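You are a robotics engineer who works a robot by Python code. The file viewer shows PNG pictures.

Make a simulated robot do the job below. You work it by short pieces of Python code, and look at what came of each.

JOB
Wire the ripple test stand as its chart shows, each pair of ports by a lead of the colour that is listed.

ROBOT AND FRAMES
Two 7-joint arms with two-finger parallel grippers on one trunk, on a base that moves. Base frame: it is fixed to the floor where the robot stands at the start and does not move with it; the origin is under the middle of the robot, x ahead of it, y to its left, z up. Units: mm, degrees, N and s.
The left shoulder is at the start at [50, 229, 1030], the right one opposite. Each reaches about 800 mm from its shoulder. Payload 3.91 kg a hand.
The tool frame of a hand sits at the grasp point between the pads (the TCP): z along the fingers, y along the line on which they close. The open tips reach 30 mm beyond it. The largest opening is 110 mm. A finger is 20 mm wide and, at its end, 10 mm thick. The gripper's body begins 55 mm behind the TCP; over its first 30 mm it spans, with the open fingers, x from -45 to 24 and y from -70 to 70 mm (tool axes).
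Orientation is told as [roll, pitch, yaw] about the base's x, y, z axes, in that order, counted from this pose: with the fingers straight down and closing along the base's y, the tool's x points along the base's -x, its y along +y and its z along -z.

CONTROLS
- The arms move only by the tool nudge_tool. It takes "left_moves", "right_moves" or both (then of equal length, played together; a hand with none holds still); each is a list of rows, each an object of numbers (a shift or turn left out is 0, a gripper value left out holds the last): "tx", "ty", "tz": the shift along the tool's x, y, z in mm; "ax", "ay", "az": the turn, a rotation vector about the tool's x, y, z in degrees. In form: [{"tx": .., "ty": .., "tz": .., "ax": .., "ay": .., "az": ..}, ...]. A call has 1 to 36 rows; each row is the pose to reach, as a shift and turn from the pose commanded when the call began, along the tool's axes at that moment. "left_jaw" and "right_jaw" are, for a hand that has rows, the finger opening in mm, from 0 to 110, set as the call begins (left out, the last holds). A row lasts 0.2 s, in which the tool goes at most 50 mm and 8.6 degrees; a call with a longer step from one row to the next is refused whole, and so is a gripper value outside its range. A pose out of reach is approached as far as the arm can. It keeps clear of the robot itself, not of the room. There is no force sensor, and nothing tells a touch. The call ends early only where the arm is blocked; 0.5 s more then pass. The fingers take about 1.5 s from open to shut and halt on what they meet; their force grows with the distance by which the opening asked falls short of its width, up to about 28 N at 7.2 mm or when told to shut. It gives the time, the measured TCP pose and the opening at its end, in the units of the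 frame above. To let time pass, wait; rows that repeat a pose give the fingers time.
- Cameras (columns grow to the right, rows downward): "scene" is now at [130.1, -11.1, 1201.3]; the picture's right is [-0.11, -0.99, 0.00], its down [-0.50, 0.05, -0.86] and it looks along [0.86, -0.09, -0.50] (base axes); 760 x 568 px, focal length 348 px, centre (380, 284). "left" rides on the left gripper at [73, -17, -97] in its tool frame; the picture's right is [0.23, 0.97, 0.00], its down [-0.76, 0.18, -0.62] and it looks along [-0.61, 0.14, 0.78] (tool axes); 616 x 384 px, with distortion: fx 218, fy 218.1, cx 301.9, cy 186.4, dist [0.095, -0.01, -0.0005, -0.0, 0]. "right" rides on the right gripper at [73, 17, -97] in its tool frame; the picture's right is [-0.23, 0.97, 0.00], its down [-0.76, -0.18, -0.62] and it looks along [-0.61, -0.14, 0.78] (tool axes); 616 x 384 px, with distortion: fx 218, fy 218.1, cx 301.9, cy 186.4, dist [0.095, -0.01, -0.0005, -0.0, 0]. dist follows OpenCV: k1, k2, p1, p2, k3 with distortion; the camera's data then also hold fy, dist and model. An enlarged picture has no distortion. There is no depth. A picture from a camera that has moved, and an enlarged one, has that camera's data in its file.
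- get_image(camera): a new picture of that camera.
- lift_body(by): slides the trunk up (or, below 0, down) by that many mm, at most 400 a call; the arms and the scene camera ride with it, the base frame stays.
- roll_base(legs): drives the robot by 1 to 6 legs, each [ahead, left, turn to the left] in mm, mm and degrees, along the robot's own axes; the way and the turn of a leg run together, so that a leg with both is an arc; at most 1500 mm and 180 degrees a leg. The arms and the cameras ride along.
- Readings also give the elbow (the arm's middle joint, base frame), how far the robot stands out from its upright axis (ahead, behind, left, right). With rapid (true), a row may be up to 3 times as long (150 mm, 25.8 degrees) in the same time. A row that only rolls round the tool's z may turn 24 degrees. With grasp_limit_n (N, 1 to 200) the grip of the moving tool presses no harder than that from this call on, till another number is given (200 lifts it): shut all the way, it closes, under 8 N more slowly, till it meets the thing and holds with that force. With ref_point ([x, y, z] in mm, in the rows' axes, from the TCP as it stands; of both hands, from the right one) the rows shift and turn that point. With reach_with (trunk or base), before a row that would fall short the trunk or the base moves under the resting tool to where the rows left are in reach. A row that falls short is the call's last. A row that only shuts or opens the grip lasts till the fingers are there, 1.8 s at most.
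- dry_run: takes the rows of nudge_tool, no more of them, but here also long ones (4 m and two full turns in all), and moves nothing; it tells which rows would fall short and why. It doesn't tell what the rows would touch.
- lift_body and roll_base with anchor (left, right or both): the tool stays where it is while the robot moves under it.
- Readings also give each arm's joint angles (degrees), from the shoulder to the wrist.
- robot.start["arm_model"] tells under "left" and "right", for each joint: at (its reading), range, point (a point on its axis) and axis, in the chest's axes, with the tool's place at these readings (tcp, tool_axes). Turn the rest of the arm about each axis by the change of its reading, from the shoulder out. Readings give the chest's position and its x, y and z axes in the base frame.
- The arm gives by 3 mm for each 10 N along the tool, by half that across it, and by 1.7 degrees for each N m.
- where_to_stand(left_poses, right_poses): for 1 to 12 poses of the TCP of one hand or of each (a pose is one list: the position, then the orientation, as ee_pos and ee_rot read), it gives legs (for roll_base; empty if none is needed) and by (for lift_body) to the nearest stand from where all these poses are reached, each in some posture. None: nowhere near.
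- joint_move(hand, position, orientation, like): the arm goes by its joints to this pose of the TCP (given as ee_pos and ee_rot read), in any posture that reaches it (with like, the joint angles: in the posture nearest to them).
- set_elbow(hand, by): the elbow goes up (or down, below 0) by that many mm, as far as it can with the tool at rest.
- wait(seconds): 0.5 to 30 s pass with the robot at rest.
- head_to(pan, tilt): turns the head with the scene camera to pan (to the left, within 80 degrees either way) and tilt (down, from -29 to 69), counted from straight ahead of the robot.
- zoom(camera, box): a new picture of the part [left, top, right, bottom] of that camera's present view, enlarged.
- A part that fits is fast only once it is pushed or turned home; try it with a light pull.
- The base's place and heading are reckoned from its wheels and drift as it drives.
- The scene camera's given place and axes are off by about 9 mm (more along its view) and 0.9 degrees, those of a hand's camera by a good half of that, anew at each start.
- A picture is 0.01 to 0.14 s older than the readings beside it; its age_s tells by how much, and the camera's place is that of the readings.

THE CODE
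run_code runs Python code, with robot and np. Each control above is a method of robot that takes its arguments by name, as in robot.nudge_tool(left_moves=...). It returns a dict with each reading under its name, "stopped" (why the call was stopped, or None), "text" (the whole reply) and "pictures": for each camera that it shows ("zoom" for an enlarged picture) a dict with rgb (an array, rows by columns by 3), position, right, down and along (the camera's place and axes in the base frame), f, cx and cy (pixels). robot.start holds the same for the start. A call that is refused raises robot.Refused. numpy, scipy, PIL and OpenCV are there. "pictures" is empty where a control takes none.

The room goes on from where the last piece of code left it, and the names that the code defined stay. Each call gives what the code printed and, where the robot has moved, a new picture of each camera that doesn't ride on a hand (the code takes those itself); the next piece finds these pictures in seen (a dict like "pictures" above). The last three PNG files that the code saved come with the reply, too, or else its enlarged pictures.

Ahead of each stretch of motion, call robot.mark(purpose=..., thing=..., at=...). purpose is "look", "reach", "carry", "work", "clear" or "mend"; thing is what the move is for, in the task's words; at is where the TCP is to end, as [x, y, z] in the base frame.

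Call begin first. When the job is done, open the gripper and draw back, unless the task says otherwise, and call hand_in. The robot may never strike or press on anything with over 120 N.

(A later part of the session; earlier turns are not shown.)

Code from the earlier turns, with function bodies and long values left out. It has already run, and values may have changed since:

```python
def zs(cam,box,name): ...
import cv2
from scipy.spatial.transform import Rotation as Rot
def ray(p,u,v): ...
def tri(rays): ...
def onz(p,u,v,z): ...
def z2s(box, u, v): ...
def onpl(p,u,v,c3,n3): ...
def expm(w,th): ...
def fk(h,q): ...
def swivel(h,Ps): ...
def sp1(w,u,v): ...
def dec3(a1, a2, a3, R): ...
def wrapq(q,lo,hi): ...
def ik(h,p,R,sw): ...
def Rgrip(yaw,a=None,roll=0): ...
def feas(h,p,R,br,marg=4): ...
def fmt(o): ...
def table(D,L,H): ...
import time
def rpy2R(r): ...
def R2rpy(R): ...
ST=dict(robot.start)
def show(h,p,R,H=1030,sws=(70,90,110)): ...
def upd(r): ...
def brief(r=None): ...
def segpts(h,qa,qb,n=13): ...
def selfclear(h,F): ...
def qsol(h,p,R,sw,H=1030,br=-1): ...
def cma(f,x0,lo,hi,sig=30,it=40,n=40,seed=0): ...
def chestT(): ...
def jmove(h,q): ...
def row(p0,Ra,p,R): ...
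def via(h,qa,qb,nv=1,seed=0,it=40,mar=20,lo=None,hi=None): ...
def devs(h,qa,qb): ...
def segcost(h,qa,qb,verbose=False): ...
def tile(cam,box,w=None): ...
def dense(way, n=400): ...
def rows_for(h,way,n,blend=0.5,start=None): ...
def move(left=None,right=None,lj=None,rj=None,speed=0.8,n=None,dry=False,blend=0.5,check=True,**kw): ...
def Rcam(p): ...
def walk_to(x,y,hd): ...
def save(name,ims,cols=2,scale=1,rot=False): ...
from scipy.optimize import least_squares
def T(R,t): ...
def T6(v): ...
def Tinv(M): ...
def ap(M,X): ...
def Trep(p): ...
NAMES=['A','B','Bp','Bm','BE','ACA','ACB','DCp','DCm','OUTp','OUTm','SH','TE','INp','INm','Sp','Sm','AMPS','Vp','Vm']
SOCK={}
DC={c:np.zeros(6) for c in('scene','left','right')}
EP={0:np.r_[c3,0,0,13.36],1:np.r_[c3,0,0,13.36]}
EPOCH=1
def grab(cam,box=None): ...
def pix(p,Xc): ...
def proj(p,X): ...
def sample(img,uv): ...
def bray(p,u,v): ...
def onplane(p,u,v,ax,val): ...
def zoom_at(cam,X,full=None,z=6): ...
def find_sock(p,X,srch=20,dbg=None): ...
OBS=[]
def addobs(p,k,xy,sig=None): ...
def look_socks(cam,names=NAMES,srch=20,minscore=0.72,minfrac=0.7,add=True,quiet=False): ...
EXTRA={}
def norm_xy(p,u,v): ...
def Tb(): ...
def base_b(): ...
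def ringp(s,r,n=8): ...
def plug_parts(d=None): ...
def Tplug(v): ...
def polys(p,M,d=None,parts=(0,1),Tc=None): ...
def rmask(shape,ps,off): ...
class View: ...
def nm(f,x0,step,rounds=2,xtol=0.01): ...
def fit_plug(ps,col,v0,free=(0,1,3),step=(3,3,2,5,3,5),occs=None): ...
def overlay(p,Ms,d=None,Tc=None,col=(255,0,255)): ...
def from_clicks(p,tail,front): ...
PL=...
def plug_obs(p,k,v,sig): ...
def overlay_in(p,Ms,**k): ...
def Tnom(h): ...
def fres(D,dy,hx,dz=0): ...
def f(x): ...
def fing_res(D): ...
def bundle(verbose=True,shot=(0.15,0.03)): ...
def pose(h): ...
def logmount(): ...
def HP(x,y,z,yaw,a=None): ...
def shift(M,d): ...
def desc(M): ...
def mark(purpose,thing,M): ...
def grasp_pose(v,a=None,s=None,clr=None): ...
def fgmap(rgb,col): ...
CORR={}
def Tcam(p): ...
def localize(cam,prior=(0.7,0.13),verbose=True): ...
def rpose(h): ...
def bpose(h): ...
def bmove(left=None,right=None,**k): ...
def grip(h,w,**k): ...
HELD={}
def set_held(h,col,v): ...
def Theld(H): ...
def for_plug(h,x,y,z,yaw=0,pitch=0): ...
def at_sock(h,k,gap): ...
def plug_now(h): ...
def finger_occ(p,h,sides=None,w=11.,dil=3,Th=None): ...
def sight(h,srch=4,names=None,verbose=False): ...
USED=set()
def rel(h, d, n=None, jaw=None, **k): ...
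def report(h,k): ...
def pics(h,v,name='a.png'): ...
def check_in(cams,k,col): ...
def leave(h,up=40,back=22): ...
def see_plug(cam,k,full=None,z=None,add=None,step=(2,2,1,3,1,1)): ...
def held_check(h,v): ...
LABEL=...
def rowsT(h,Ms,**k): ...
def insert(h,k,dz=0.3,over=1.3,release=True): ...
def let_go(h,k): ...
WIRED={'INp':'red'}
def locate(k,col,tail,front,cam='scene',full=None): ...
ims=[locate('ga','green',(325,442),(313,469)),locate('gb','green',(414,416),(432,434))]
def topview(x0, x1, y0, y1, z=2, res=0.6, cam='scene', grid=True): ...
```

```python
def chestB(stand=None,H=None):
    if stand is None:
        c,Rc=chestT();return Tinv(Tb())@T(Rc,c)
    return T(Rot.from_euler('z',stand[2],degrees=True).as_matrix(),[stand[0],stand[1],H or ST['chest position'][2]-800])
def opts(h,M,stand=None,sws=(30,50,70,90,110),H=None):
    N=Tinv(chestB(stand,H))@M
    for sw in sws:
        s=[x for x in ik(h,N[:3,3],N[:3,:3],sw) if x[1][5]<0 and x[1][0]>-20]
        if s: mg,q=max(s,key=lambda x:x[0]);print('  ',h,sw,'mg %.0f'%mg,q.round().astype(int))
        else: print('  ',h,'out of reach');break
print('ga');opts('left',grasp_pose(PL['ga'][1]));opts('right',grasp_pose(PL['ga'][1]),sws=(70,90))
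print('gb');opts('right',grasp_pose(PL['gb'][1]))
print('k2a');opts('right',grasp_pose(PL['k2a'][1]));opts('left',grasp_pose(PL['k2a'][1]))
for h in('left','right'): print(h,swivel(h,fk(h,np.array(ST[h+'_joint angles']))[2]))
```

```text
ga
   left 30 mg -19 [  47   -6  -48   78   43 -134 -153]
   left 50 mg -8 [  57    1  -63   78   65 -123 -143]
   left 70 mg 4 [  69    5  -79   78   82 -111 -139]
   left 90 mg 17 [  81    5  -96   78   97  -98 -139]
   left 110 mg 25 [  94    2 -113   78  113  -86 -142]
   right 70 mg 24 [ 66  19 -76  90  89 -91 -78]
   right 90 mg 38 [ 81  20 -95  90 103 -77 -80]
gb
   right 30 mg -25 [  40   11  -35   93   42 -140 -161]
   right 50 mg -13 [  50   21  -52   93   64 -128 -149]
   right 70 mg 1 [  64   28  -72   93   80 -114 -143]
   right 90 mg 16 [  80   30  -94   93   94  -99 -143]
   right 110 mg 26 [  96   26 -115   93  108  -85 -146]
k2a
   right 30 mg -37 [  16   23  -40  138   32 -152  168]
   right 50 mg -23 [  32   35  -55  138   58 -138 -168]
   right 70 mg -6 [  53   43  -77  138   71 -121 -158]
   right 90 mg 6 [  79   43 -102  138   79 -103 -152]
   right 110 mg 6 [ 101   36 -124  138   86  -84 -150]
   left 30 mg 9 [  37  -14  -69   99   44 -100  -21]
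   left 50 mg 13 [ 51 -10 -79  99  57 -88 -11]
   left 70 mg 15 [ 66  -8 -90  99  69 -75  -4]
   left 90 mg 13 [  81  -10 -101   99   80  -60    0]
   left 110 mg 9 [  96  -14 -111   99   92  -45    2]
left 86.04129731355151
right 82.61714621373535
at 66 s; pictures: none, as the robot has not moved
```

```python
from scipy.spatial import cKDTree
def boxpts(x,y,z,n=3): return np.array([[a,b,c] for a in np.linspace(*x,n) for b in np.linspace(*y,n+2) for c in np.linspace(*z,n)])
def handpts(h,w=28):
    s=1 if h=='right' else -1;th=np.linspace(0,2*np.pi,10,endpoint=False)
    body=np.vstack([boxpts((-22,24),(-71,71),(-80,-55)),boxpts((-28,28),(-73,73),(-108,-80)),boxpts((-45,-20),(-22,22),(-98,-55)),boxpts((52,112),(s*-6,s*42),(-135,-80)),boxpts((20,80),(-10,10),(-150,-120))]+[np.c_[48*np.cos(th),48*np.sin(th),np.full(10,z)] for z in(-115,-150,-190,-230)])
    fing=np.vstack([boxpts((-10,10),(-w/2-10,w/2+10),(5,30),2),boxpts((-10,10),(-w/2-17,w/2+17),(-55,5),2)])
    return body,fing
def inst_dist(P):
    d=np.c_[np.maximum(-P[:,0],P[:,0]-175),np.maximum(-408-P[:,1],P[:,1]-512),P[:,2]-153]
    return np.where((d<0).all(1),d.max(1),np.linalg.norm(np.maximum(d,0),axis=1))
def clearance(paths):
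    n=max(len(v) for v in paths.values());res=dict(inst=1e9,table=1e9,hands=1e9,chest=1e9);C=Tinv(chestB())
    for i in range(n):
        PP={}
        for h,v in paths.items():
            b,f=handpts(h);M=v[min(i,len(v)-1)];P=ap(M,np.vstack([b,f]));PP[h]=P
            if len(v)>1:
                res['inst']=min(res['inst'],inst_dist(P).min());res['table']=min(res['table'],P[:,2].min())
        res['hands']=min(res['hands'],cKDTree(PP['left']).query(PP['right'])[0].min())
    res.pop('chest');return res
def unwrap_rows(rows):
    prev=np.zeros(3)
    for r in rows:
        a=np.array([r['ax'],r['ay'],r['az']]);m=np.linalg.norm(a)
        if m>90:
            b=a/m*(m-360)
            if np.linalg.norm(b-prev)<np.linalg.norm(a-prev): a=b
        r['ax'],r['ay'],r['az']=map(float,a);prev=a
    return rows
def bmove(left=None,right=None,lj=None,rj=None,speed=0.8,n=None,dry=False,blend=0.4,minc=(4,-3,25),**kw):
    ways={h:[(M[:3,3],M[:3,:3]) for M in w] for h,w in(('left',left),('right',right)) if w is not None}
    st={h:bpose(h) for h in('left','right')};s2={h:(M[:3,3],M[:3,:3]) for h,M in st.items()}
    U=max(dense([s2[h]]+w)[2] for h,w in ways.items());n=n or int(np.ceil(U/speed+1.8))
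    if n>36 and U/(36-1.8)<0.97: n=36
    assert n<=36,n
    a={};paths={h:[M] for h,M in st.items()}
    for h,w in ways.items():
        rows,ps=rows_for(h,w,n,blend,start=s2[h]);a[h+'_moves']=unwrap_rows(rows);paths[h]=[T(R,p) for p,R in ps]
    c=clearance(paths);d=robot.dry_run(**a)['text'];bad=c['inst']<minc[0] or c['table']<minc[1] or c['hands']<minc[2] or 'every row is in reach' not in d
    print('n',n,'clear',{k:round(float(v)) for k,v in c.items()},'' if 'every row' in d else d)
    if dry: return not bad
    if bad: raise RuntimeError('path not clear')
    if lj is not None: a['left_jaw']=float(lj)
    if rj is not None: a['right_jaw']=float(rj)
    r=upd(robot.nudge_tool(**a,**kw));logmount()
    for h,w in ways.items():
        M=bpose(h);print(' ',h,'err',(M[:3,3]-w[-1][0]).round(1),'%.1f deg'%np.degrees(Rot.from_matrix(M[:3,:3].T@w[-1][1]).magnitude()),'w',r[h+'_width'],'q',np.round(r[h+'_joint angles']).astype(int),'chest',r['chest position'][2])
    if r['stopped']: raise RuntimeError('STOPPED '+str(r['stopped']))
    return r
def hover(h,k,**kw): return shift(grasp_pose(PL[k][1],**kw),[0,0,28])
def look_pick(h,k,marks=()):
    # localise the hand from sockets and from plugs that the scene camera has measured
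    sight('scene');n=0
    for m in marks:
        for cam in('scene',h):
            if cam=='scene':
                w,sc,p=see_plug(cam,m)
                if w is None or sc<0.9: break
                PL[m]=(PL[m][0],w);key='%s@%.0f'%(m,ST['t']);EXTRA[key]=ap(Tplug(w),[-15,0,0]);plug_obs(p,key,w,0.0007)
            else: w,sc,p=see_plug(cam,m,add=key)
    s=sight(h,verbose=True);w,sc,p=see_plug(h,k);print(k,'seen',w[:4],'moved',(w-PL[k][1])[[0,1,3]],'%.2f'%sc,s);PL[k]=(PL[k][0],w);return w,sc,p
H=hover('right','gb');mark('reach','green lead',grasp_pose(PL['gb'][1]))
bmove(right=[leave('right',45,25),HP(-150,-40,125,50),HP(-190,-150,110,140),shift(H,[0,8,18]),H],rj=26,speed=0.9)
w,sc,p=look_pick('right','gb')
save('a.png',[overlay(p,[Tplug(w)]),grab('right')])
```

```text
n 31 clear {'inst': 18, 'table': 29, 'hands': 119} 
  right err [ 0.2 -1.9 -0.8] 0.3 deg w 26.1 q [  84   31  -93   95   98 -102 -142] chest 1098.8
gb seen [-217.44 -215.23    6.   -151.73] moved [ 0.44 -0.92  0.12] 0.99 []
at 72 s; pictures: scene, a.png
```

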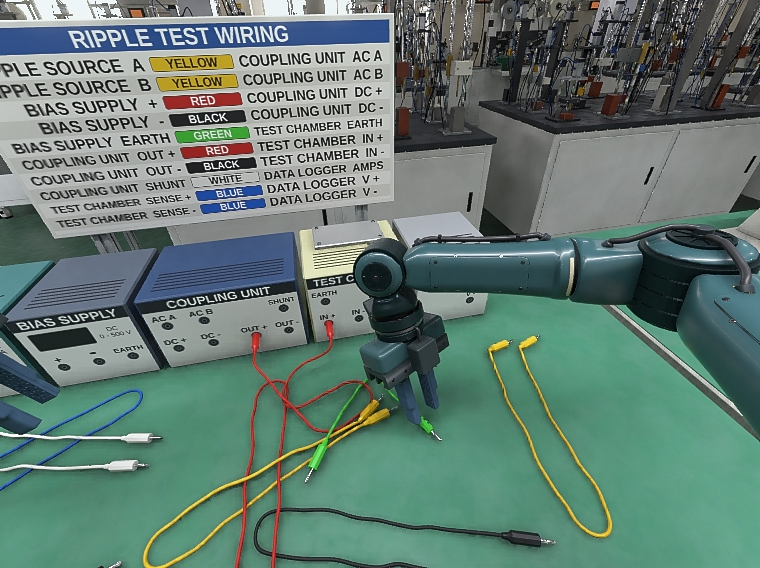

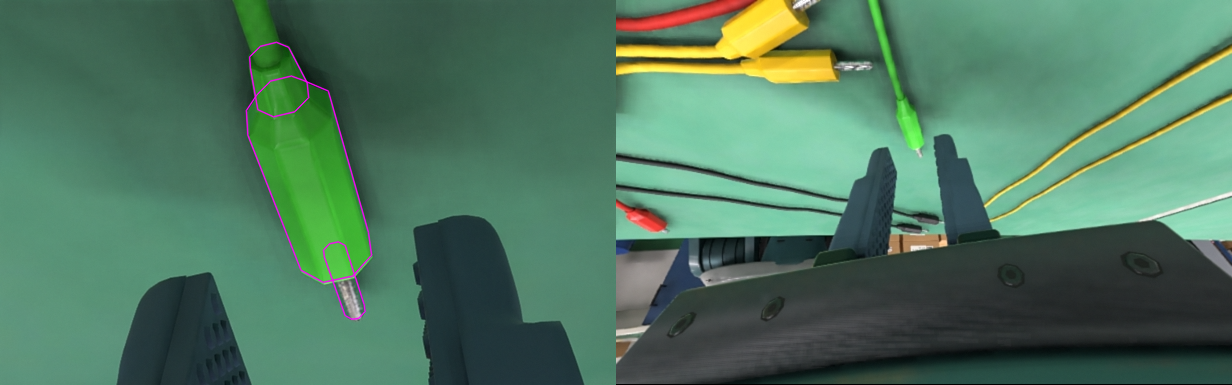

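```python
def corner_z(M): return ap(M,[[10,0,30],[-10,0,30]])[:,2].min()
def force_height(h,z):
    p=grab(h);dz=z-corner_z(bpose(h));c=CORR.get((h,ST['t']),np.zeros(6)).copy()
    c[:3]+=(Tinv(Tb())@Trep(p))[:3,:3].T@[0,0,dz];CORR[(h,ST['t'])]=c;return dz
def take(h,k,thing=None,way=None,n=4,**kw):
    col,w=PL[k];G=grasp_pose(w,clr=-0.9,**kw);mark('reach',thing or col+' lead',G)
    bmove(**{h:(way or [])+[G]},n=n,blend=0.08)
    dz=force_height(h,-0.25);w2,sc,p=see_plug(h,k,step=(1,1,1,1,1,1));D=Tinv(Tplug(w2))@bpose(h)@T(np.eye(3),[0,0,30])
    print('height corr %.1f; pad centre in plug frame'%dz,D[:3,3],'yaw off %.1f'%((R2rpy(bpose(h)[:3,:3])[2]-w2[3]+180)%360-180),'%.2f'%sc)
    if sc<0.7 or abs(D[1,3])>3.5: save('a.png',[overlay(p,[Tplug(w2)])]);raise RuntimeError('plug not as expected')
    set_held(h,col,w2);grip(h,0)
    v=plug_now(h);w3,_=held_check(h,v);d=Tplug(v)[:3,:3].T@(w3-v)[:3]
    if abs(d[0])<2.5: M=Theld(HELD[h])@T(np.eye(3),[d[0],0,0]);HELD[h]['x'],HELD[h]['z']=M[0,3],M[2,3]
    print('shift along/across',d[:2]);v=plug_now(h)
    save('a.png',[overlay(p,[Tplug(w2)]),overlay(zoom_at(h,ap(Tplug(v),[-15,0,0]),z=5),[Tplug(v)])])
    if not 10<ST[h+'_width']<12.5: raise RuntimeError('odd width')
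take('right','gb')
```

```text
n 4 clear {'inst': 36, 'table': -1, 'hands': 315} 
  right err [-0.2  1.6 -0.3] 0.3 deg w 26.0 q [  81   30  -94   93   95  -99 -143] chest 1098.9
height corr 0.9; pad centre in plug frame [-17.68  -0.94  -2.54] yaw off 0.0 0.98
held right {'col': 'green', 'x': -17.36, 'z': 34.21, 'a': 21.79, 'y': 0.0, 'yaw': 0.0}
right width 11.1 None
in hand: shift [1.72 0.56] 0.69  with angles [-2.54 -1.02  1.73 15.88] 0.69
shift along/across [-1.78  0.32]
at 74 s; pictures: scene, a.png
```

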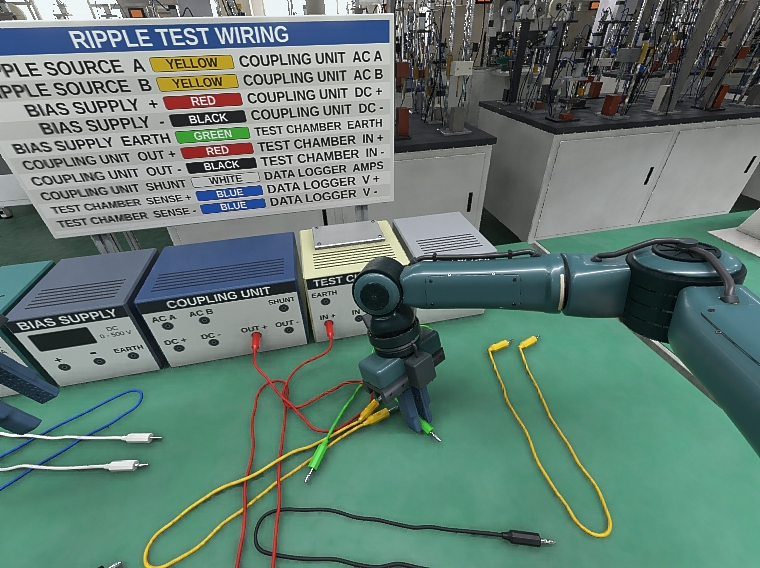

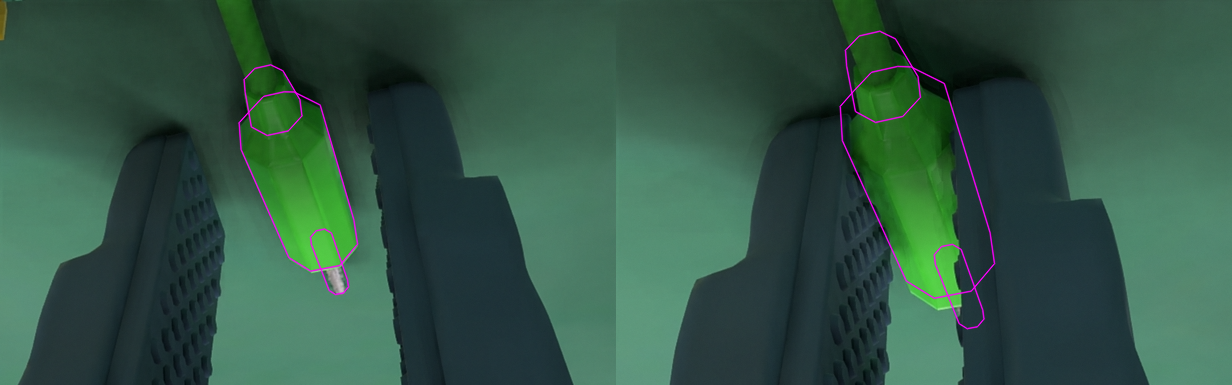

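```python
HELD['right'].update(x=-17.36,z=34.21)
v=plug_now('right');p=zoom_at('right',ap(Tplug(v),[-15,0,0]),z=5)
print([p['rgb'][y,x].tolist() for x,y in[(320,290),(310,250),(290,180),(270,100),(300,340),(500,300),(400,250),(230,300)]])
def fgmap(rgb,col):
    I=cv2.GaussianBlur(rgb.astype(np.float32),(0,0),0.8);R,G,B=I[...,0],I[...,1],I[...,2];S=R+G+B+20
    if col=='red': s=(R-1.35*G)/S*12
    elif col=='yellow': s=np.minimum((R-1.3*B)/S*14,np.minimum(G-1.2*B,R-0.85*G)/S*14)
    elif col=='green': s=np.minimum(np.minimum(G-1.5*B,G-1.25*R)/S*16,(R-0.8*B)/S*25)
    elif col=='blue': s=np.minimum((B-1.3*G)/S*12,(B-1.6*R)/S*12)
    elif col=='white': s=np.minimum((R-0.82*G)/S*25,(S-300)/80)
    elif col=='black': s=np.minimum(np.minimum((R-0.80*G)/S*45,(1.35*G-R)/S*20),(400-S)/80)
    return np.clip(s,-1,1)
def held_check(h,v):
    p=zoom_at(h,ap(Tplug(v),[-15,0,0]),z=5);occ=[finger_occ(p,h)]
    w,sc=fit_plug([p],HELD[h]['col'],v,free=(0,1),step=(1,1,1,1,1,1),occs=occ)
    print('in hand: shift',(Tplug(v)[:3,:3].T@(w-v)[:3])[:2],'%.2f'%sc);return w,p
held_check('right',v)
f=((fgmap(p['rgb'],'green')+1)*127).astype(np.uint8)
save('a.png',[overlay(p,[Tplug(v)]),np.dstack([f]*3)])
```

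```text
[[85, 207, 72], [78, 192, 66], [56, 127, 50], [48, 115, 42], [86, 143, 118], [28, 50, 54], [33, 53, 58], [36, 53, 55]]
in hand: shift [0.82 0.18] 0.61
at 74 s; pictures: a.png
```

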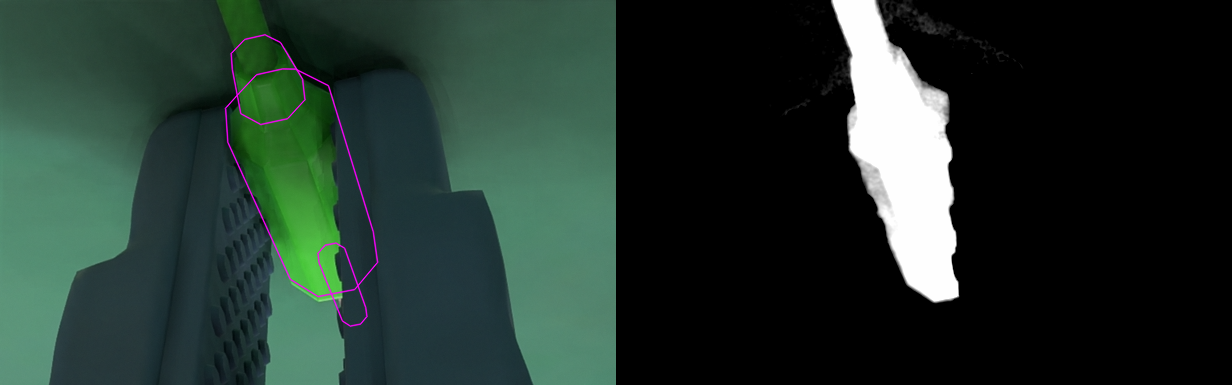

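```python
def adj_held(h,along,up=0):
    M=Theld(HELD[h])@T(np.eye(3),[along,0,up]);HELD[h]['x'],HELD[h]['z']=M[0,3],M[2,3]
adj_held('right',0.4,0.2)
def pre_check(h,k):
    v=report(h,k);w,p=held_check(h,v)
    q=zoom_at('scene',v[:3],z=4)
    save('a.png',[overlay(p,[Tplug(v)]),np.ascontiguousarray(np.rot90(grab(h)['rgb'],2))]);return v,w
PRE=at_sock('right','TE',24);G=bpose('right')
mark('carry','green lead to TEST CHAMBER EARTH',at_sock('right','TE',0))
bmove(right=[shift(G,[0,0,40]),HP(-190,-185,110,140),HP(-140,-140,128,60),shift(PRE,[-28,-4,3]),PRE],speed=0.9,blend=0.3)
v,w=pre_check('right','TE')
```

```text
n 31 clear {'inst': 33, 'table': 17, 'hands': 236} 
  right err [-0.9  0.  -2.5] 0.2 deg w 11.0 q [ 88  19 -90  87  68 -83  71] chest 1103.4
TE plug-sock [-24.47   0.3   -1.99] ang [ 0.08 -0.15 -0.16] w 11.0 ['DCm', 'OUTm', 'SH', 'INm', 'Sp', 'Sm', 'AMPS', 'Vm']
in hand: shift [0.29 0.28] 0.54
at 81 s; pictures: scene, a.png
```

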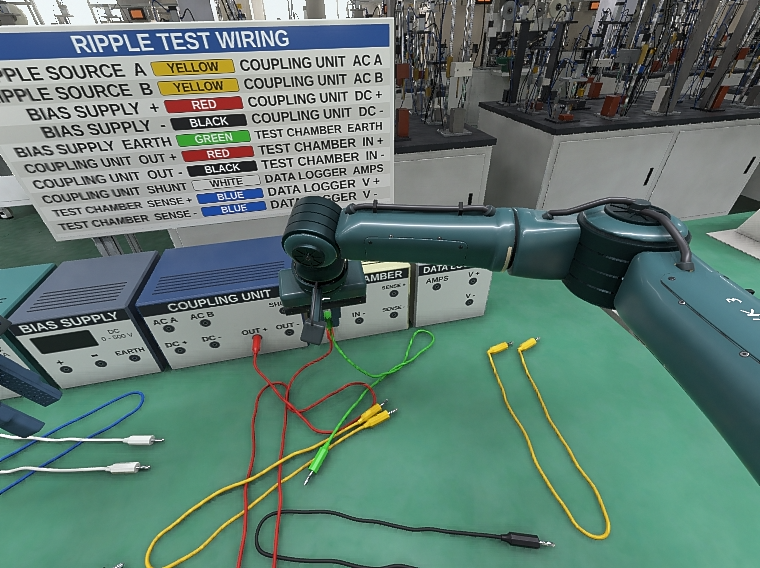

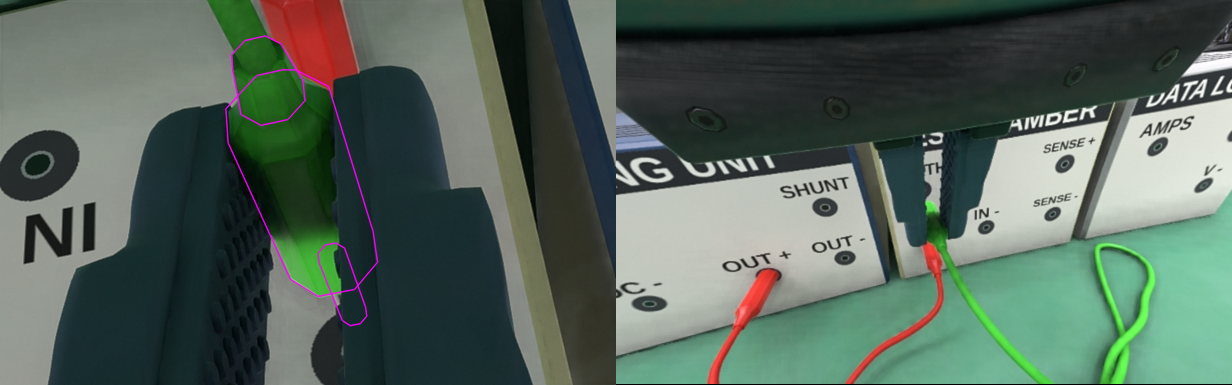

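```python
ok=insert('right','TE')
```

```text
TE plug-sock [-11.55  -0.04   0.59] ang [ 0.05 -0.38 -0.23] w 11.0 ['DCm', 'OUTm', 'SH', 'INm', 'Sp', 'Sm', 'AMPS', 'Vm']
in hand: shift [0.28 0.29] 0.54
TE plug-sock [-1.08  0.06  0.61] ang [ 0.1  -0.53  0.01] w 11.0 ['OUTm', 'SH', 'INm', 'Sp', 'Sm', 'AMPS']
in hand: shift [0.27 0.24] 0.56
width 26.0
right TE in socket: gap -0.6 lat -0.0 score 0.89
at 84 s; pictures: scene, a.png
```

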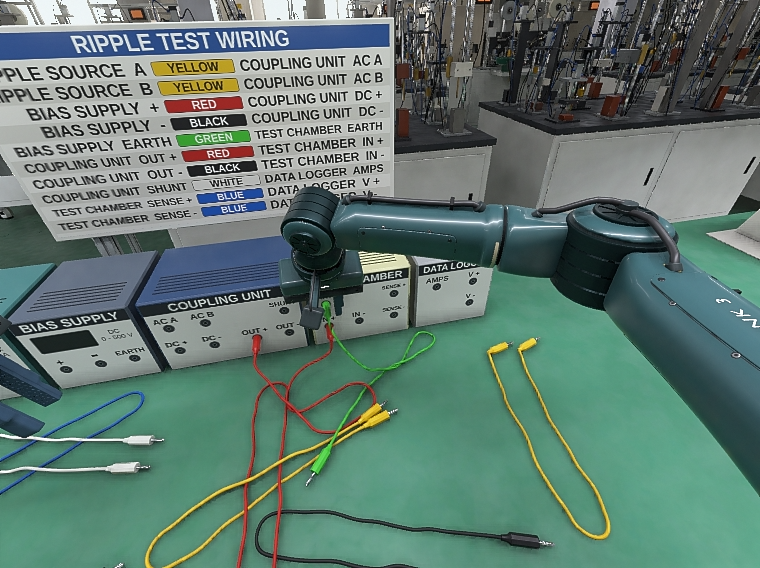

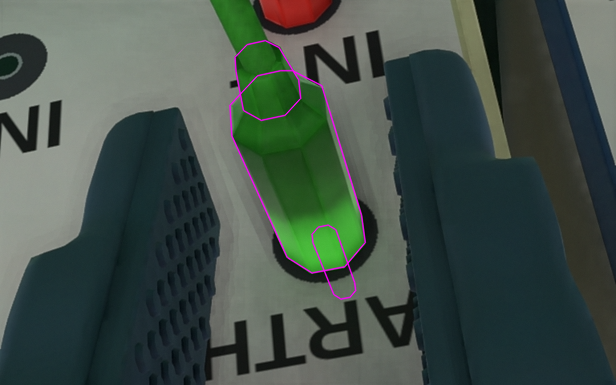

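```python
sight('scene');w,sc,ps=see_plug('scene','ga');print(w,sc)
w5,sc=fit_plug([ps],'green',np.r_[w[:2],6.2,w[3],-10,0],free=(0,1,3,4),step=(1,1,1,2,3,1));print(w5,sc);PL['ga']=('green',w5)
def grasp_rel(v,a=None,s=None,clr=0.):
    return Tplug([v[0],v[1],v[2],v[3],v[4]])@T(np.eye(3),[0,0,-6])@grasp_pose([0,0,6,0],a,s,clr)
G=grasp_rel(w5);H=shift(G,[0,0,26]);mark('reach','green lead',G)
bmove(right=[leave('right',40,28),HP(-165,-80,150,70),shift(H,[8,-3,22]),H],rj=26,speed=0.9)
sight('right',verbose=True)
ph=zoom_at('right',ap(Tplug(w5),[-12,0,0]),z=4.5)
w6,sc=fit_plug([ps,ph],'green',w5,free=(0,1,2,3,4,5),step=(1,1,1,2,3,10),occs=[None,finger_occ(ph,'right',w=26)]);print(w6,sc)
save('a.png',[overlay(ph,[Tplug(w6)]),overlay(ps,[Tplug(w6)])[100:484,72:688]])
```

```text
[-232.52  -48.26    6.    142.16    0.      0.  ] 0.9549220204353333
[-233.57  -47.59    6.2   139.56   -6.91    0.  ] 0.9214407801628113
n 22 clear {'inst': 20, 'table': 30, 'hands': 214} 
  right err [-0.6 -0.2 -0.5] 0.1 deg w 26.0 q [ 81  22 -91  99  95 -80 -63] chest 1110.0
[-233.03  -49.23    7.25  139.58   -5.64    1.74] 0.8869993984699249
at 89 s; pictures: scene, a.png
```

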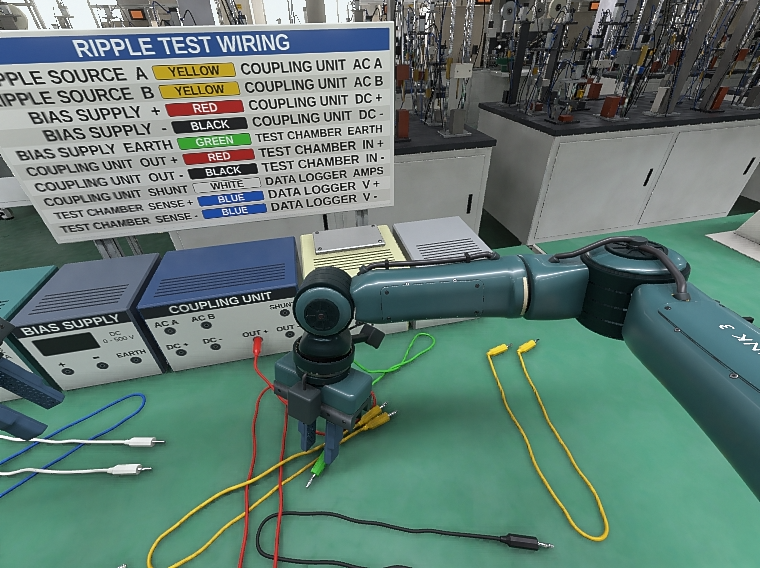

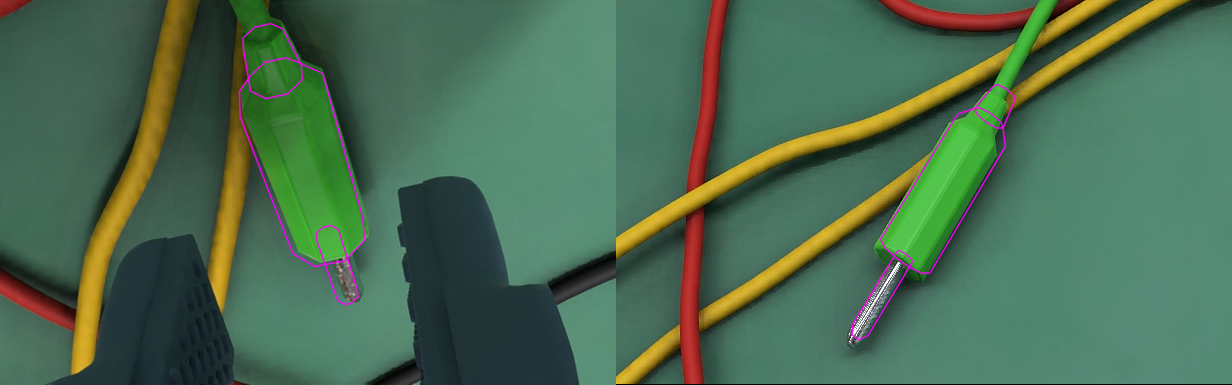

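```python
Vs=View(ps,'green',Tplug(w6));Vh=View(ph,'green',Tplug(w6),occ=finger_occ(ph,'right',w=26))
best=None
for roll in(0,15,30):
    f=lambda x:-(Vs.score(Tplug([x[0],x[1],6.2,x[4],x[5],x[6]]))+Vh.score(Tplug([x[2],x[3],6.2,x[4],x[5],x[6]])))/2
    x,s=nm(f,[-233,-48,-233,-48,141,-9,roll],[1,1,1,1,2,3,8],4);print(x,-s)
    if best is None or s<best[1]: best=(x,s)
x=best[0];ws=np.r_[x[:2],6.2,x[4:]];wh=np.r_[x[2:4],6.2,x[4:]]
save('a.png',[overlay(ph,[Tplug(wh)]),overlay(ps,[Tplug(ws)])[100:484,72:688]])
```

```text
[-232.88  -48.   -233.92  -49.36  141.02   -2.54    2.02] 0.9499747157096863
[-232.87  -47.95 -234.11  -49.2   141.2    -1.4     1.5 ] 0.950015127658844
[-233.15  -47.87 -233.68  -49.49  140.72   -3.6    46.18] 0.949059784412384
at 89 s; pictures: a.png
```

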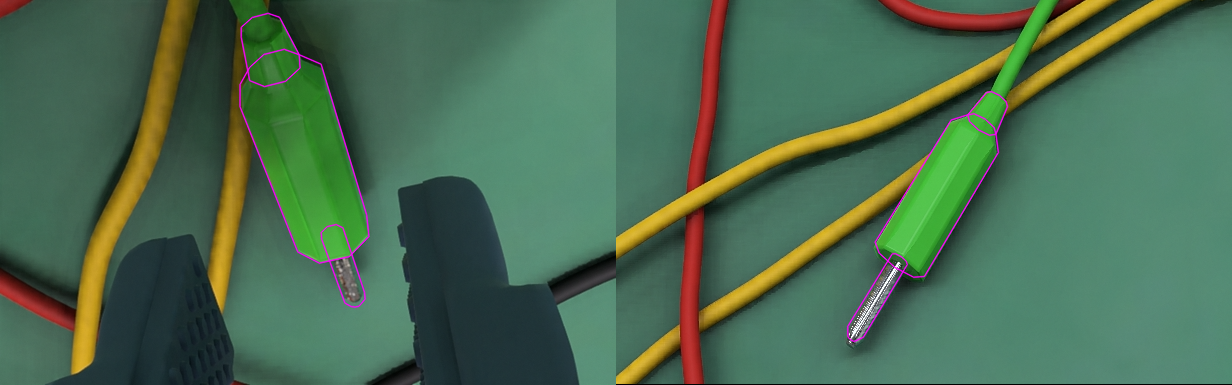

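```python
wh,sc=fit_plug([ph],'green',np.r_[wh[:2],6.2,140.5,-5.5,0],free=(0,1,3),step=(1,1,1,1,1,1),occs=[finger_occ(ph,'right',w=26)]);print(wh,sc)
PL['ga']=('green',wh);G=grasp_rel(wh,clr=1.3);print(desc(G),corner_z(G));z0=corner_z(G)
bmove(right=[G],n=4)
force_height('right',z0)
w2,sc,p=see_plug('right','ga',step=(1,1,1,1,1,1));print(w2,sc)
set_held('right','green',w2);grip('right',0)
v=plug_now('right');w3,p2=held_check('right',v)
q=zoom_at('scene',v[:3])
save('a.png',[overlay(p,[Tplug(w2)]),overlay(p2,[Tplug(v)]),overlay(q,[Tplug(v)])[100:484,72:688]])
```

```text
[-233.27  -49.85    6.2   140.45   -5.5     0.  ] 0.9837525486946106
(-212.8 -66.7 35.7 | 0.0 -16.5 140.5) 4.135527755693847
n 4 clear {'inst': 97, 'table': 4, 'hands': 215} 
  right err [1.2 0.5 1.2] 0.2 deg w 26.0 q [ 78  22 -92  97  94 -78 -66] chest 1110.0
[-231.49  -53.1     6.2   139.77   -5.5     0.  ] 0.9438856244087219
held right {'col': 'green', 'x': -14.4, 'z': 35.03, 'a': 21.9, 'y': 0.0, 'yaw': 0.0}
right width 11.1 None
in hand: shift [-2.02  1.1 ] 0.70
at 91 s; pictures: scene, a.png
```

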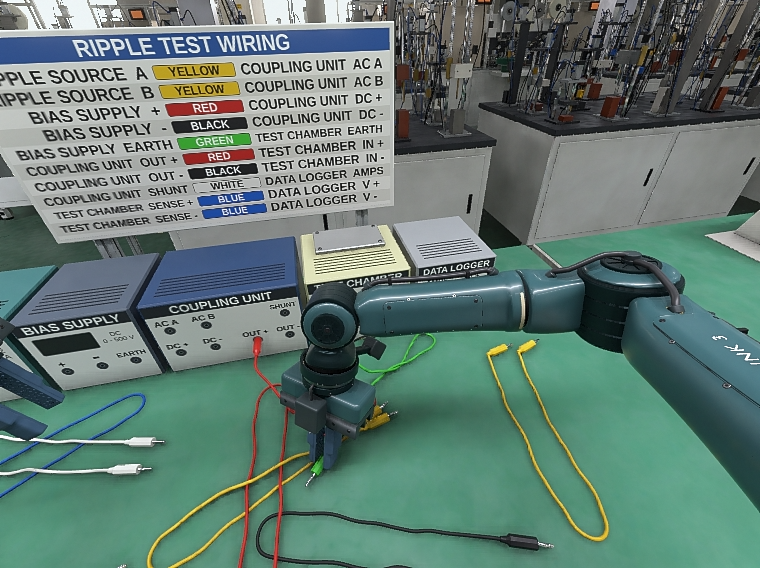

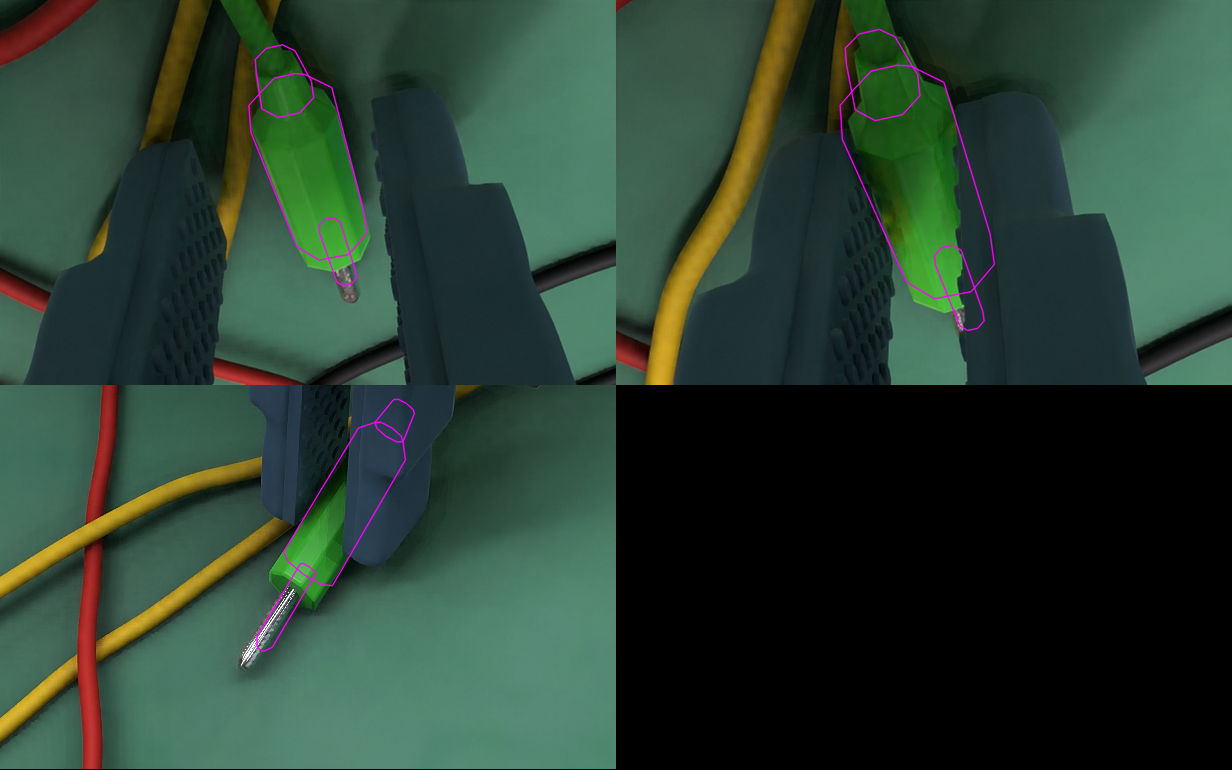

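```python
V=View(p,'green',Tplug(w2),occ=finger_occ(p,'right',w=26))
for dy in(-.5,0,.5,1):
    print(dy,[round(V.score(Tplug(w2)@T(np.eye(3),[s,dy,0])),3) for s in np.arange(-1,6,.75)])
f=((fgmap(p['rgb'],'green')+1)*127).astype(np.uint8)
save('a.png',[np.dstack([f]*3),overlay(dict(p,rgb=np.dstack([f]*3)),[Tplug(w2)@T(np.eye(3),[3,0,0])])])
```

```text
-0.5 [0.84, 0.846, 0.85, 0.852, 0.85, 0.845, 0.835, 0.817, 0.791, 0.761]
0 [0.889, 0.892, 0.891, 0.887, 0.877, 0.866, 0.854, 0.835, 0.809, 0.778]
0.5 [0.858, 0.857, 0.853, 0.845, 0.833, 0.819, 0.804, 0.786, 0.76, 0.733]
1 [0.809, 0.805, 0.798, 0.786, 0.773, 0.758, 0.741, 0.721, 0.698, 0.672]
at 91 s; pictures: a.png
```

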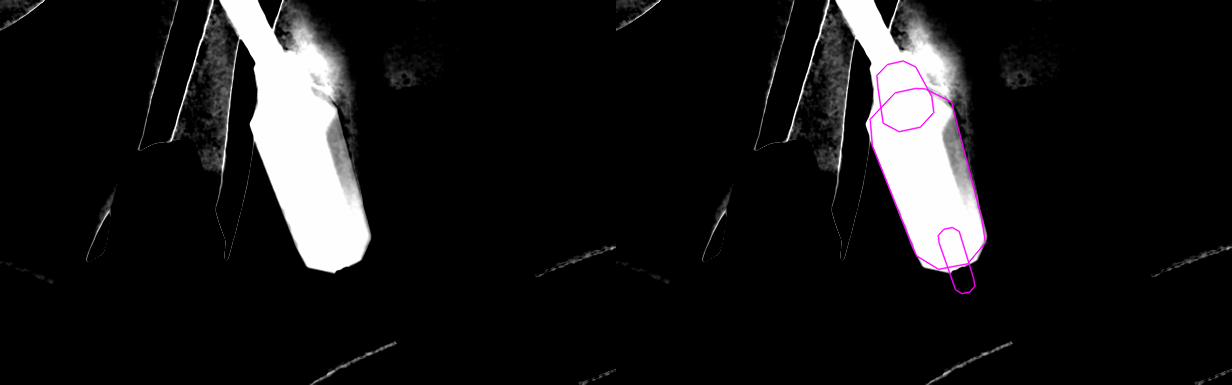

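```python
def tail_occ(p,v,s0=-25):
    B=np.array([[s,y,z] for s in(s0,-75) for y in(-16,16) for z in(-6.5,-6)]+[[s,y,6.5] for s in(s0-4,-75) for y in(-16,16)]);A=Tinv(Tcam(p))@Tplug(v)
    m=np.zeros(p['rgb'].shape[:2],np.uint8);cv2.fillConvexPoly(m,cv2.convexHull(pix(p,ap(A,B)).astype(np.float32))[:,0].round().astype(np.int32),1);return m.astype(np.float32)
def fit_front(p,col,v,occ=None,free=(0,1,3)):
    for i in range(2):
        o=tail_occ(p,v);o=o if occ is None else np.maximum(o,occ)
        v,sc=fit_plug([p],col,v,free=free,step=(1,1,1,1.5,1,1),occs=[o])
    V=View(p,col,Tplug(v),occ=o,fg=np.ones(p['rgb'].shape[:2],np.float32));return v,sc/max(V.score(Tplug(v)),1e-3)
def see_plug(cam,k,full=None,z=None,add=None,step=(2,2,1,3,1,1)):
    col,v=PL[k];X=ap(Tplug(v),[-15,0,0]);full=full or grab(cam)
    z=z or min(6,max(2.5,np.linalg.norm(Tcam(full)[:3,3]-X)/35))
    p=zoom_at(cam,X,full,z)
    if p is None: return None,0,None
    occ=None if cam=='scene' else finger_occ(p,cam,w=ST[cam+'_width'])
    w,sc=fit_plug([p],col,v,step=step,occs=None if occ is None else [occ])
    w,sc=fit_front(p,col,w,occ)
    if add and sc>0.88: plug_obs(p,add,w,0.0007 if cam=='scene' else 0.0015)
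    return w,sc,p
def held_check(h,v):
    p=zoom_at(h,ap(Tplug(v),[-15,0,0]),z=5);w,sc=fit_front(p,HELD[h]['col'],v,finger_occ(p,h),free=(0,1))
    print('in hand: shift',(Tplug(v)[:3,:3].T@(w-v)[:3])[:2],'%.2f'%sc);return w,p
w2b,sc=fit_front(p,'green',w2,finger_occ(p,'right',w=26));print(w2b,sc)
set_held('right','green',w2b);v=plug_now('right');w3,p2=held_check('right',v)
save('a.png',[overlay(p,[Tplug(w2b)]),overlay(p2,[Tplug(v)]),overlay(q,[Tplug(v)])[100:484,72:688]])
```

```text
[-234.22  -50.83    6.2   139.79   -5.5     0.  ] 0.9136541709507763
held right {'col': 'green', 'x': -17.27, 'z': 37.65, 'a': 22.01, 'y': 0.0, 'yaw': 0.0}
in hand: shift [ 2.87 -0.08] 0.95
at 91 s; pictures: a.png
```

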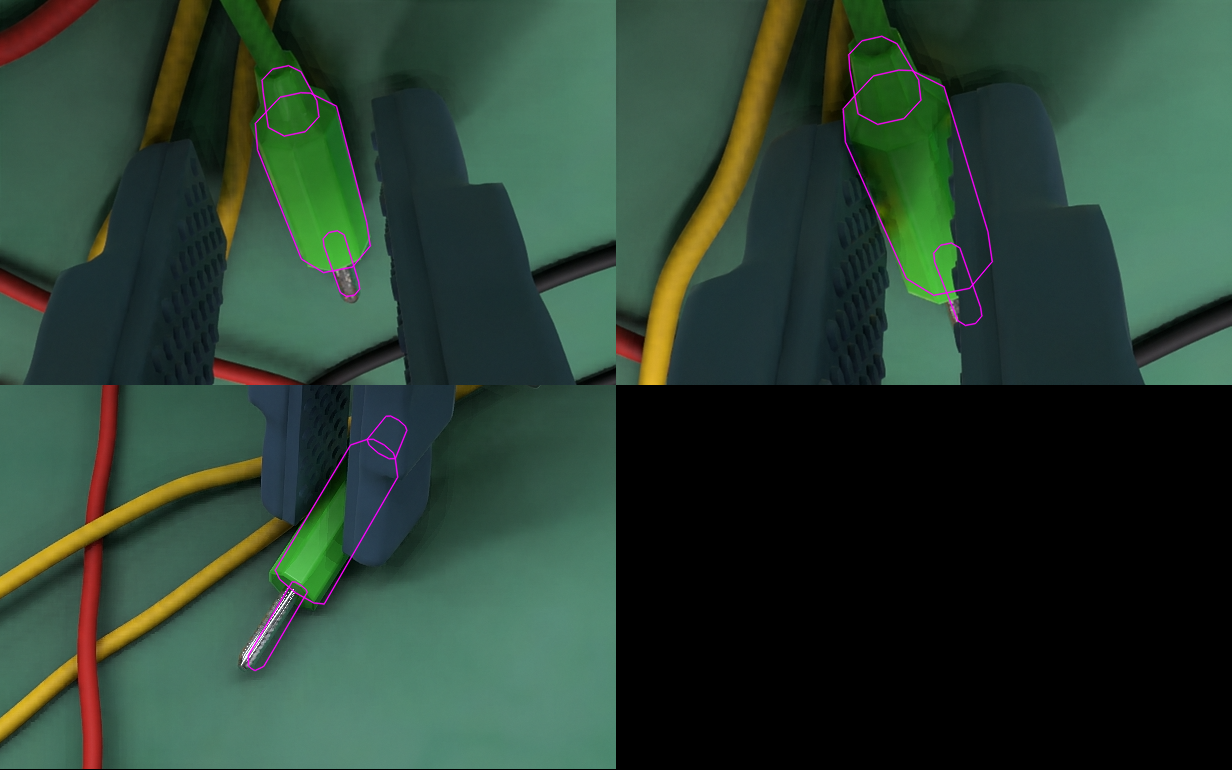

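```python
G=bpose('right');M=HP(-185,-10,105,75)
mark('carry','green lead to BIAS SUPPLY EARTH',M)
bmove(right=[shift(G,[0,0,30]),M],speed=0.7)
sight('scene');print(sight('right',verbose=True))
v=plug_now('right');q=zoom_at('scene',v[:3]);w3,p2=held_check('right',v)
save('a.png',[overlay(p2,[Tplug(v)]),cv2.resize(overlay(q,[Tplug(v)])[188:380,226:534],None,fx=2,fy=2,interpolation=cv2.INTER_CUBIC)])
```

```text
n 14 clear {'inst': 96, 'table': 17, 'hands': 195} 
  right err [-0.6 -1.9 -1.1] 0.3 deg w 11.1 q [ 83  20 -88 104  79 -69  11] chest 1114.2
loc right 3 [ 0.18  0.7   1.4  -0.09  0.04 -0.04] res 0.9
['DCm', 'OUTm', 'SH']
in hand: shift [ 2.67 -0.04] 0.96
at 94 s; pictures: scene, a.png
```

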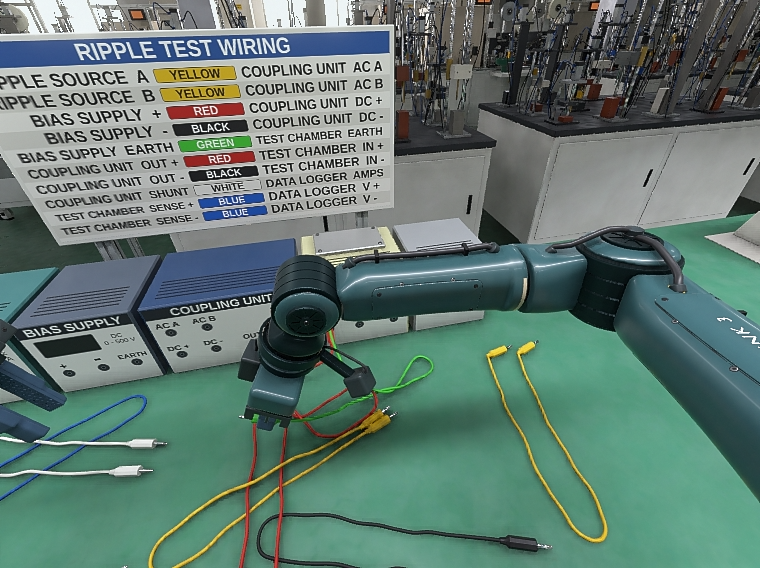

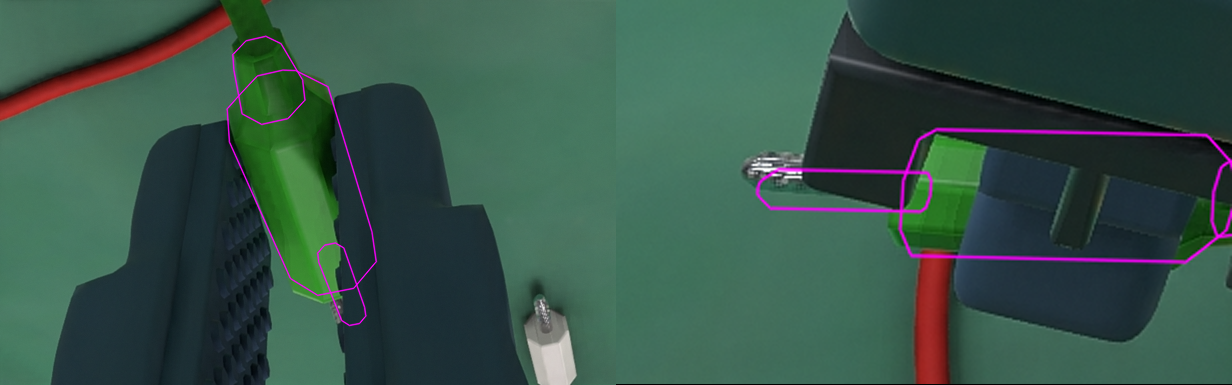

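```python
adj_held('right',1.3,0.85);HELD['right']['a']-=4.4
v=plug_now('right');held_check('right',v)
def walk_b(D,L,hd=0,anchor=None):
    global EPOCH
    b=base_b();th=np.radians(hd-b[2]);d=Rot.from_euler('z',-b[2],degrees=True).as_matrix()[:2,:2]@np.array([D-b[0],L-b[1]])
    u=Rot.from_euler('z',-th/2).as_matrix()[:2,:2]@d*(1 if abs(th)<1e-6 else (th/2)/np.sin(th/2))
    r=upd(robot.roll_base(legs=[[float(u[0]),float(u[1]),float(np.degrees(th))]],**({'anchor':anchor} if anchor else {})))
    EP[EPOCH+1]=EP[EPOCH].copy();EPOCH+=1;print('walk',u,r['stopped'],'odometry says',base_b());return r
def reloc(srch=22):
    # new place of the bench in the odometry frame, from the head camera
    names=[k for k in NAMES if k not in USED];n0=len(OBS)
    for it,s in enumerate((srch,4)):
        del OBS[n0:];CORR.pop(('scene',ST['t']),None)
        r=look_socks('scene',names=names,srch=s,quiet=True)
        if it==0:
            E=np.array([(f['c']-SOCK[k])[1:] for k,f in r.items()]);med=np.median(E,0);good={k for k,e in zip(r,E) if np.linalg.norm(e-med)<7}
        O=[o for o in OBS[n0:] if it or o['k'] in good]
        X=np.array([SOCK[o['k']] for o in O]);xy=np.array([o['xy'] for o in O]);A=O[0]['T']@T6(DC['scene']);e0=EP[EPOCH].copy()
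        def f(x):
            e=e0.copy();e[[0,1,5]]+=x;Xc=ap(Tinv(A)@T6(e),X);return np.r_[((Xc[:,:2]/Xc[:,2:]-xy)/0.0004).ravel(),x/[30,30,2]]
        s=least_squares(f,np.zeros(3),loss='soft_l1');EP[EPOCH][[0,1,5]]+=s.x
    print('reloc',len(O),'res %.1f'%np.abs(s.fun[:-3]).max(),'base',base_b(),[o['k'] for o in O])
mark('carry','green lead to BIAS SUPPLY EARTH',bpose('right'))
walk_b(-628,265,0,anchor='right')
upd(robot.head_to(pan=0,tilt=40))
reloc();print(desc(bpose('right')),desc(bpose('left')));brief()
save('a.png',[np.ascontiguousarray(np.rot90(grab('right')['rgb'],2))])
```

```text
in hand: shift [0.38 0.03] 0.98
walk [-24.24 332.35] None odometry says [-632.93  269.61   -0.38]
reloc 12 res 18.9 base [-631.32  264.4    -0.25] ['A', 'B', 'Bp', 'Bm', 'BE', 'ACA', 'ACB', 'DCp', 'DCm', 'OUTm', 'SH', 'Vm']
(-184.7 -13.0 103.6 | -0.2 -22.1 74.7) (-195.4 550.3 169.7 | 0.0 -22.1 -91.2)
left [796.9, 335.3, 971.4] [0.0, -22.1, -80.9] w 27.6 q [90.2, 69.4, -83.7, 103.8, 110.0, -83.9, -56.4] el [505.4, 511.8, 1117.2]
right [906.8, -214.9, 903.3] [-0.3, -22.2, 85.1] w 11.1 q [79.7, 69.0, -83.3, 107.2, 99.3, -70.6, -39.5] el [682.4, -498.0, 1087.3]
t 102.6 base [419.2, -23.4, 10.0] chest [420.3, -23.5, 1112.0] head [-0.1, 39.9] out [500.0, 295.0, 575.0, 575.0]
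at 103 s; pictures: scene, a.png
```

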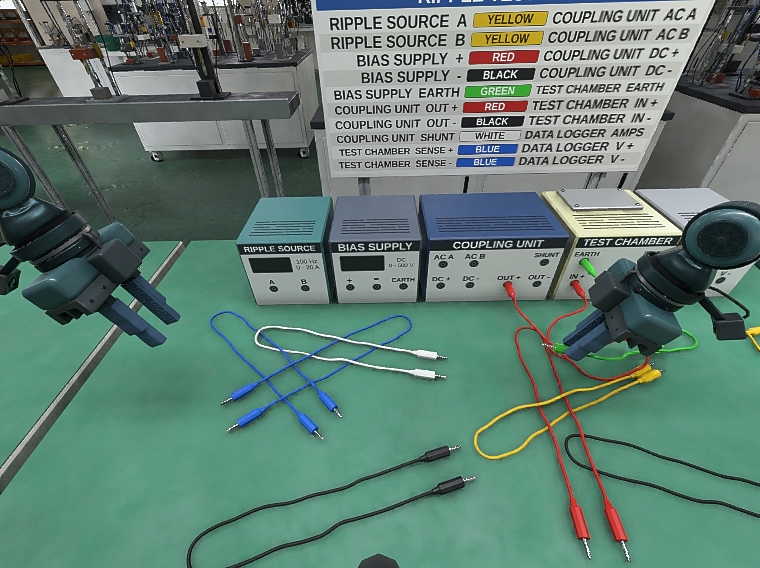

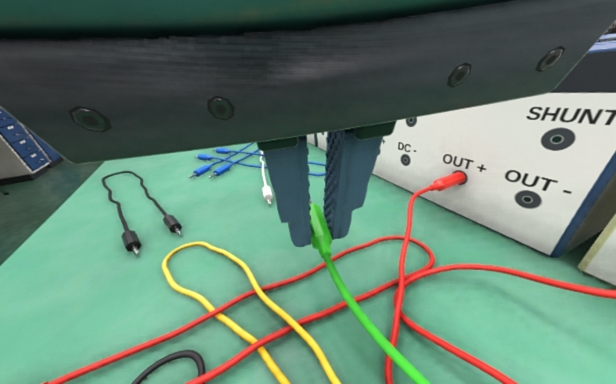

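```python
sight('right',srch=6);sight('left',srch=6)
OBS[:]=[o for o in OBS if o['cam']=='scene' or o['k'] not in EXTRA or o['t']<35]
t0=time.time();bundle(shot=(0.5,0.1));print(time.time()-t0)
print({k:SOCK[k].round(1).tolist() for k in NAMES})
localize('scene');localize('right');localize('left')
v=plug_now('right');q=zoom_at('scene',v[:3])
save('a.png',[cv2.resize(overlay(q,[Tplug(v)])[188:380,226:534],None,fx=2,fy=2,interpolation=cv2.INTER_CUBIC)])
save('b.png',[topview(-430,10,-200,650,res=0.7)])
```

```text
scene [ 3.23 -8.51  1.78 -0.11 -0.96  0.87] sd [0.6  1.01 0.45 0.09 0.06 0.05] rms 0.11
left [ 1.49  1.63 -7.94 -0.39 -0.45  0.18] sd [0.29 0.22 0.27 0.07 0.08 0.07] rms 0.23
right [ 1.31 -0.88 11.42  0.34  0.42  0.34] sd [0.14 0.16 0.18 0.06 0.05 0.03] rms 0.57
z 799.8+-0.2 hup 95.09 epoch [1088.47 -171.82  799.82    0.      0.     10.29] n 257 worst [('right', 'INm', 6.6), ('right', 'Sm', 3.5), ('right', 'DCm', 1.0), ('left', 'r2b', 0.8)] shot max [0.9  0.82 0.92 0.09 0.12 0.07] fing 1.1
5.506789922714233
{'A': [-0.0, 469.5, 45.0], 'B': [-0.0, 409.5, 45.0], 'Bp': [0.0, 324.5, 45.0], 'Bm': [-0.0, 274.1, 45.0], 'BE': [0.0, 224.1, 45.0], 'ACA': [0.0, 154.2, 95.1], 'ACB': [0.0, 99.1, 95.1], 'DCp': [0.0, 154.2, 45.0], 'DCm': [0.0, 99.1, 45.0], 'OUTp': [0.0, 29.0, 45.0], 'OUTm': [0.0, -26.2, 45.0], 'SH': [0.1, -26.2, 95.1], 'TE': [0.0, -96.1, 95.1], 'INp': [0.0, -96.1, 45.0], 'INm': [0.0, -151.2, 45.0], 'Sp': [0.0, -216.4, 95.1], 'Sm': [-0.0, -216.3, 45.0], 'AMPS': [0.0, -296.3, 95.1], 'Vp': [-0.0, -366.5, 95.1], 'Vm': [-0.0, -366.5, 45.0]}
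loc scene 12 [ 0.18 -0.04  0.18  0.01  0.   -0.01] res 0.3
loc right 3 [ 0.46  0.16  0.01 -0.02  0.09 -0.02] res 0.2
loc left 4 [ 0.11  0.38 -0.01 -0.05  0.02  0.05] res 0.1
at 103 s; pictures: a.png, b.png
```

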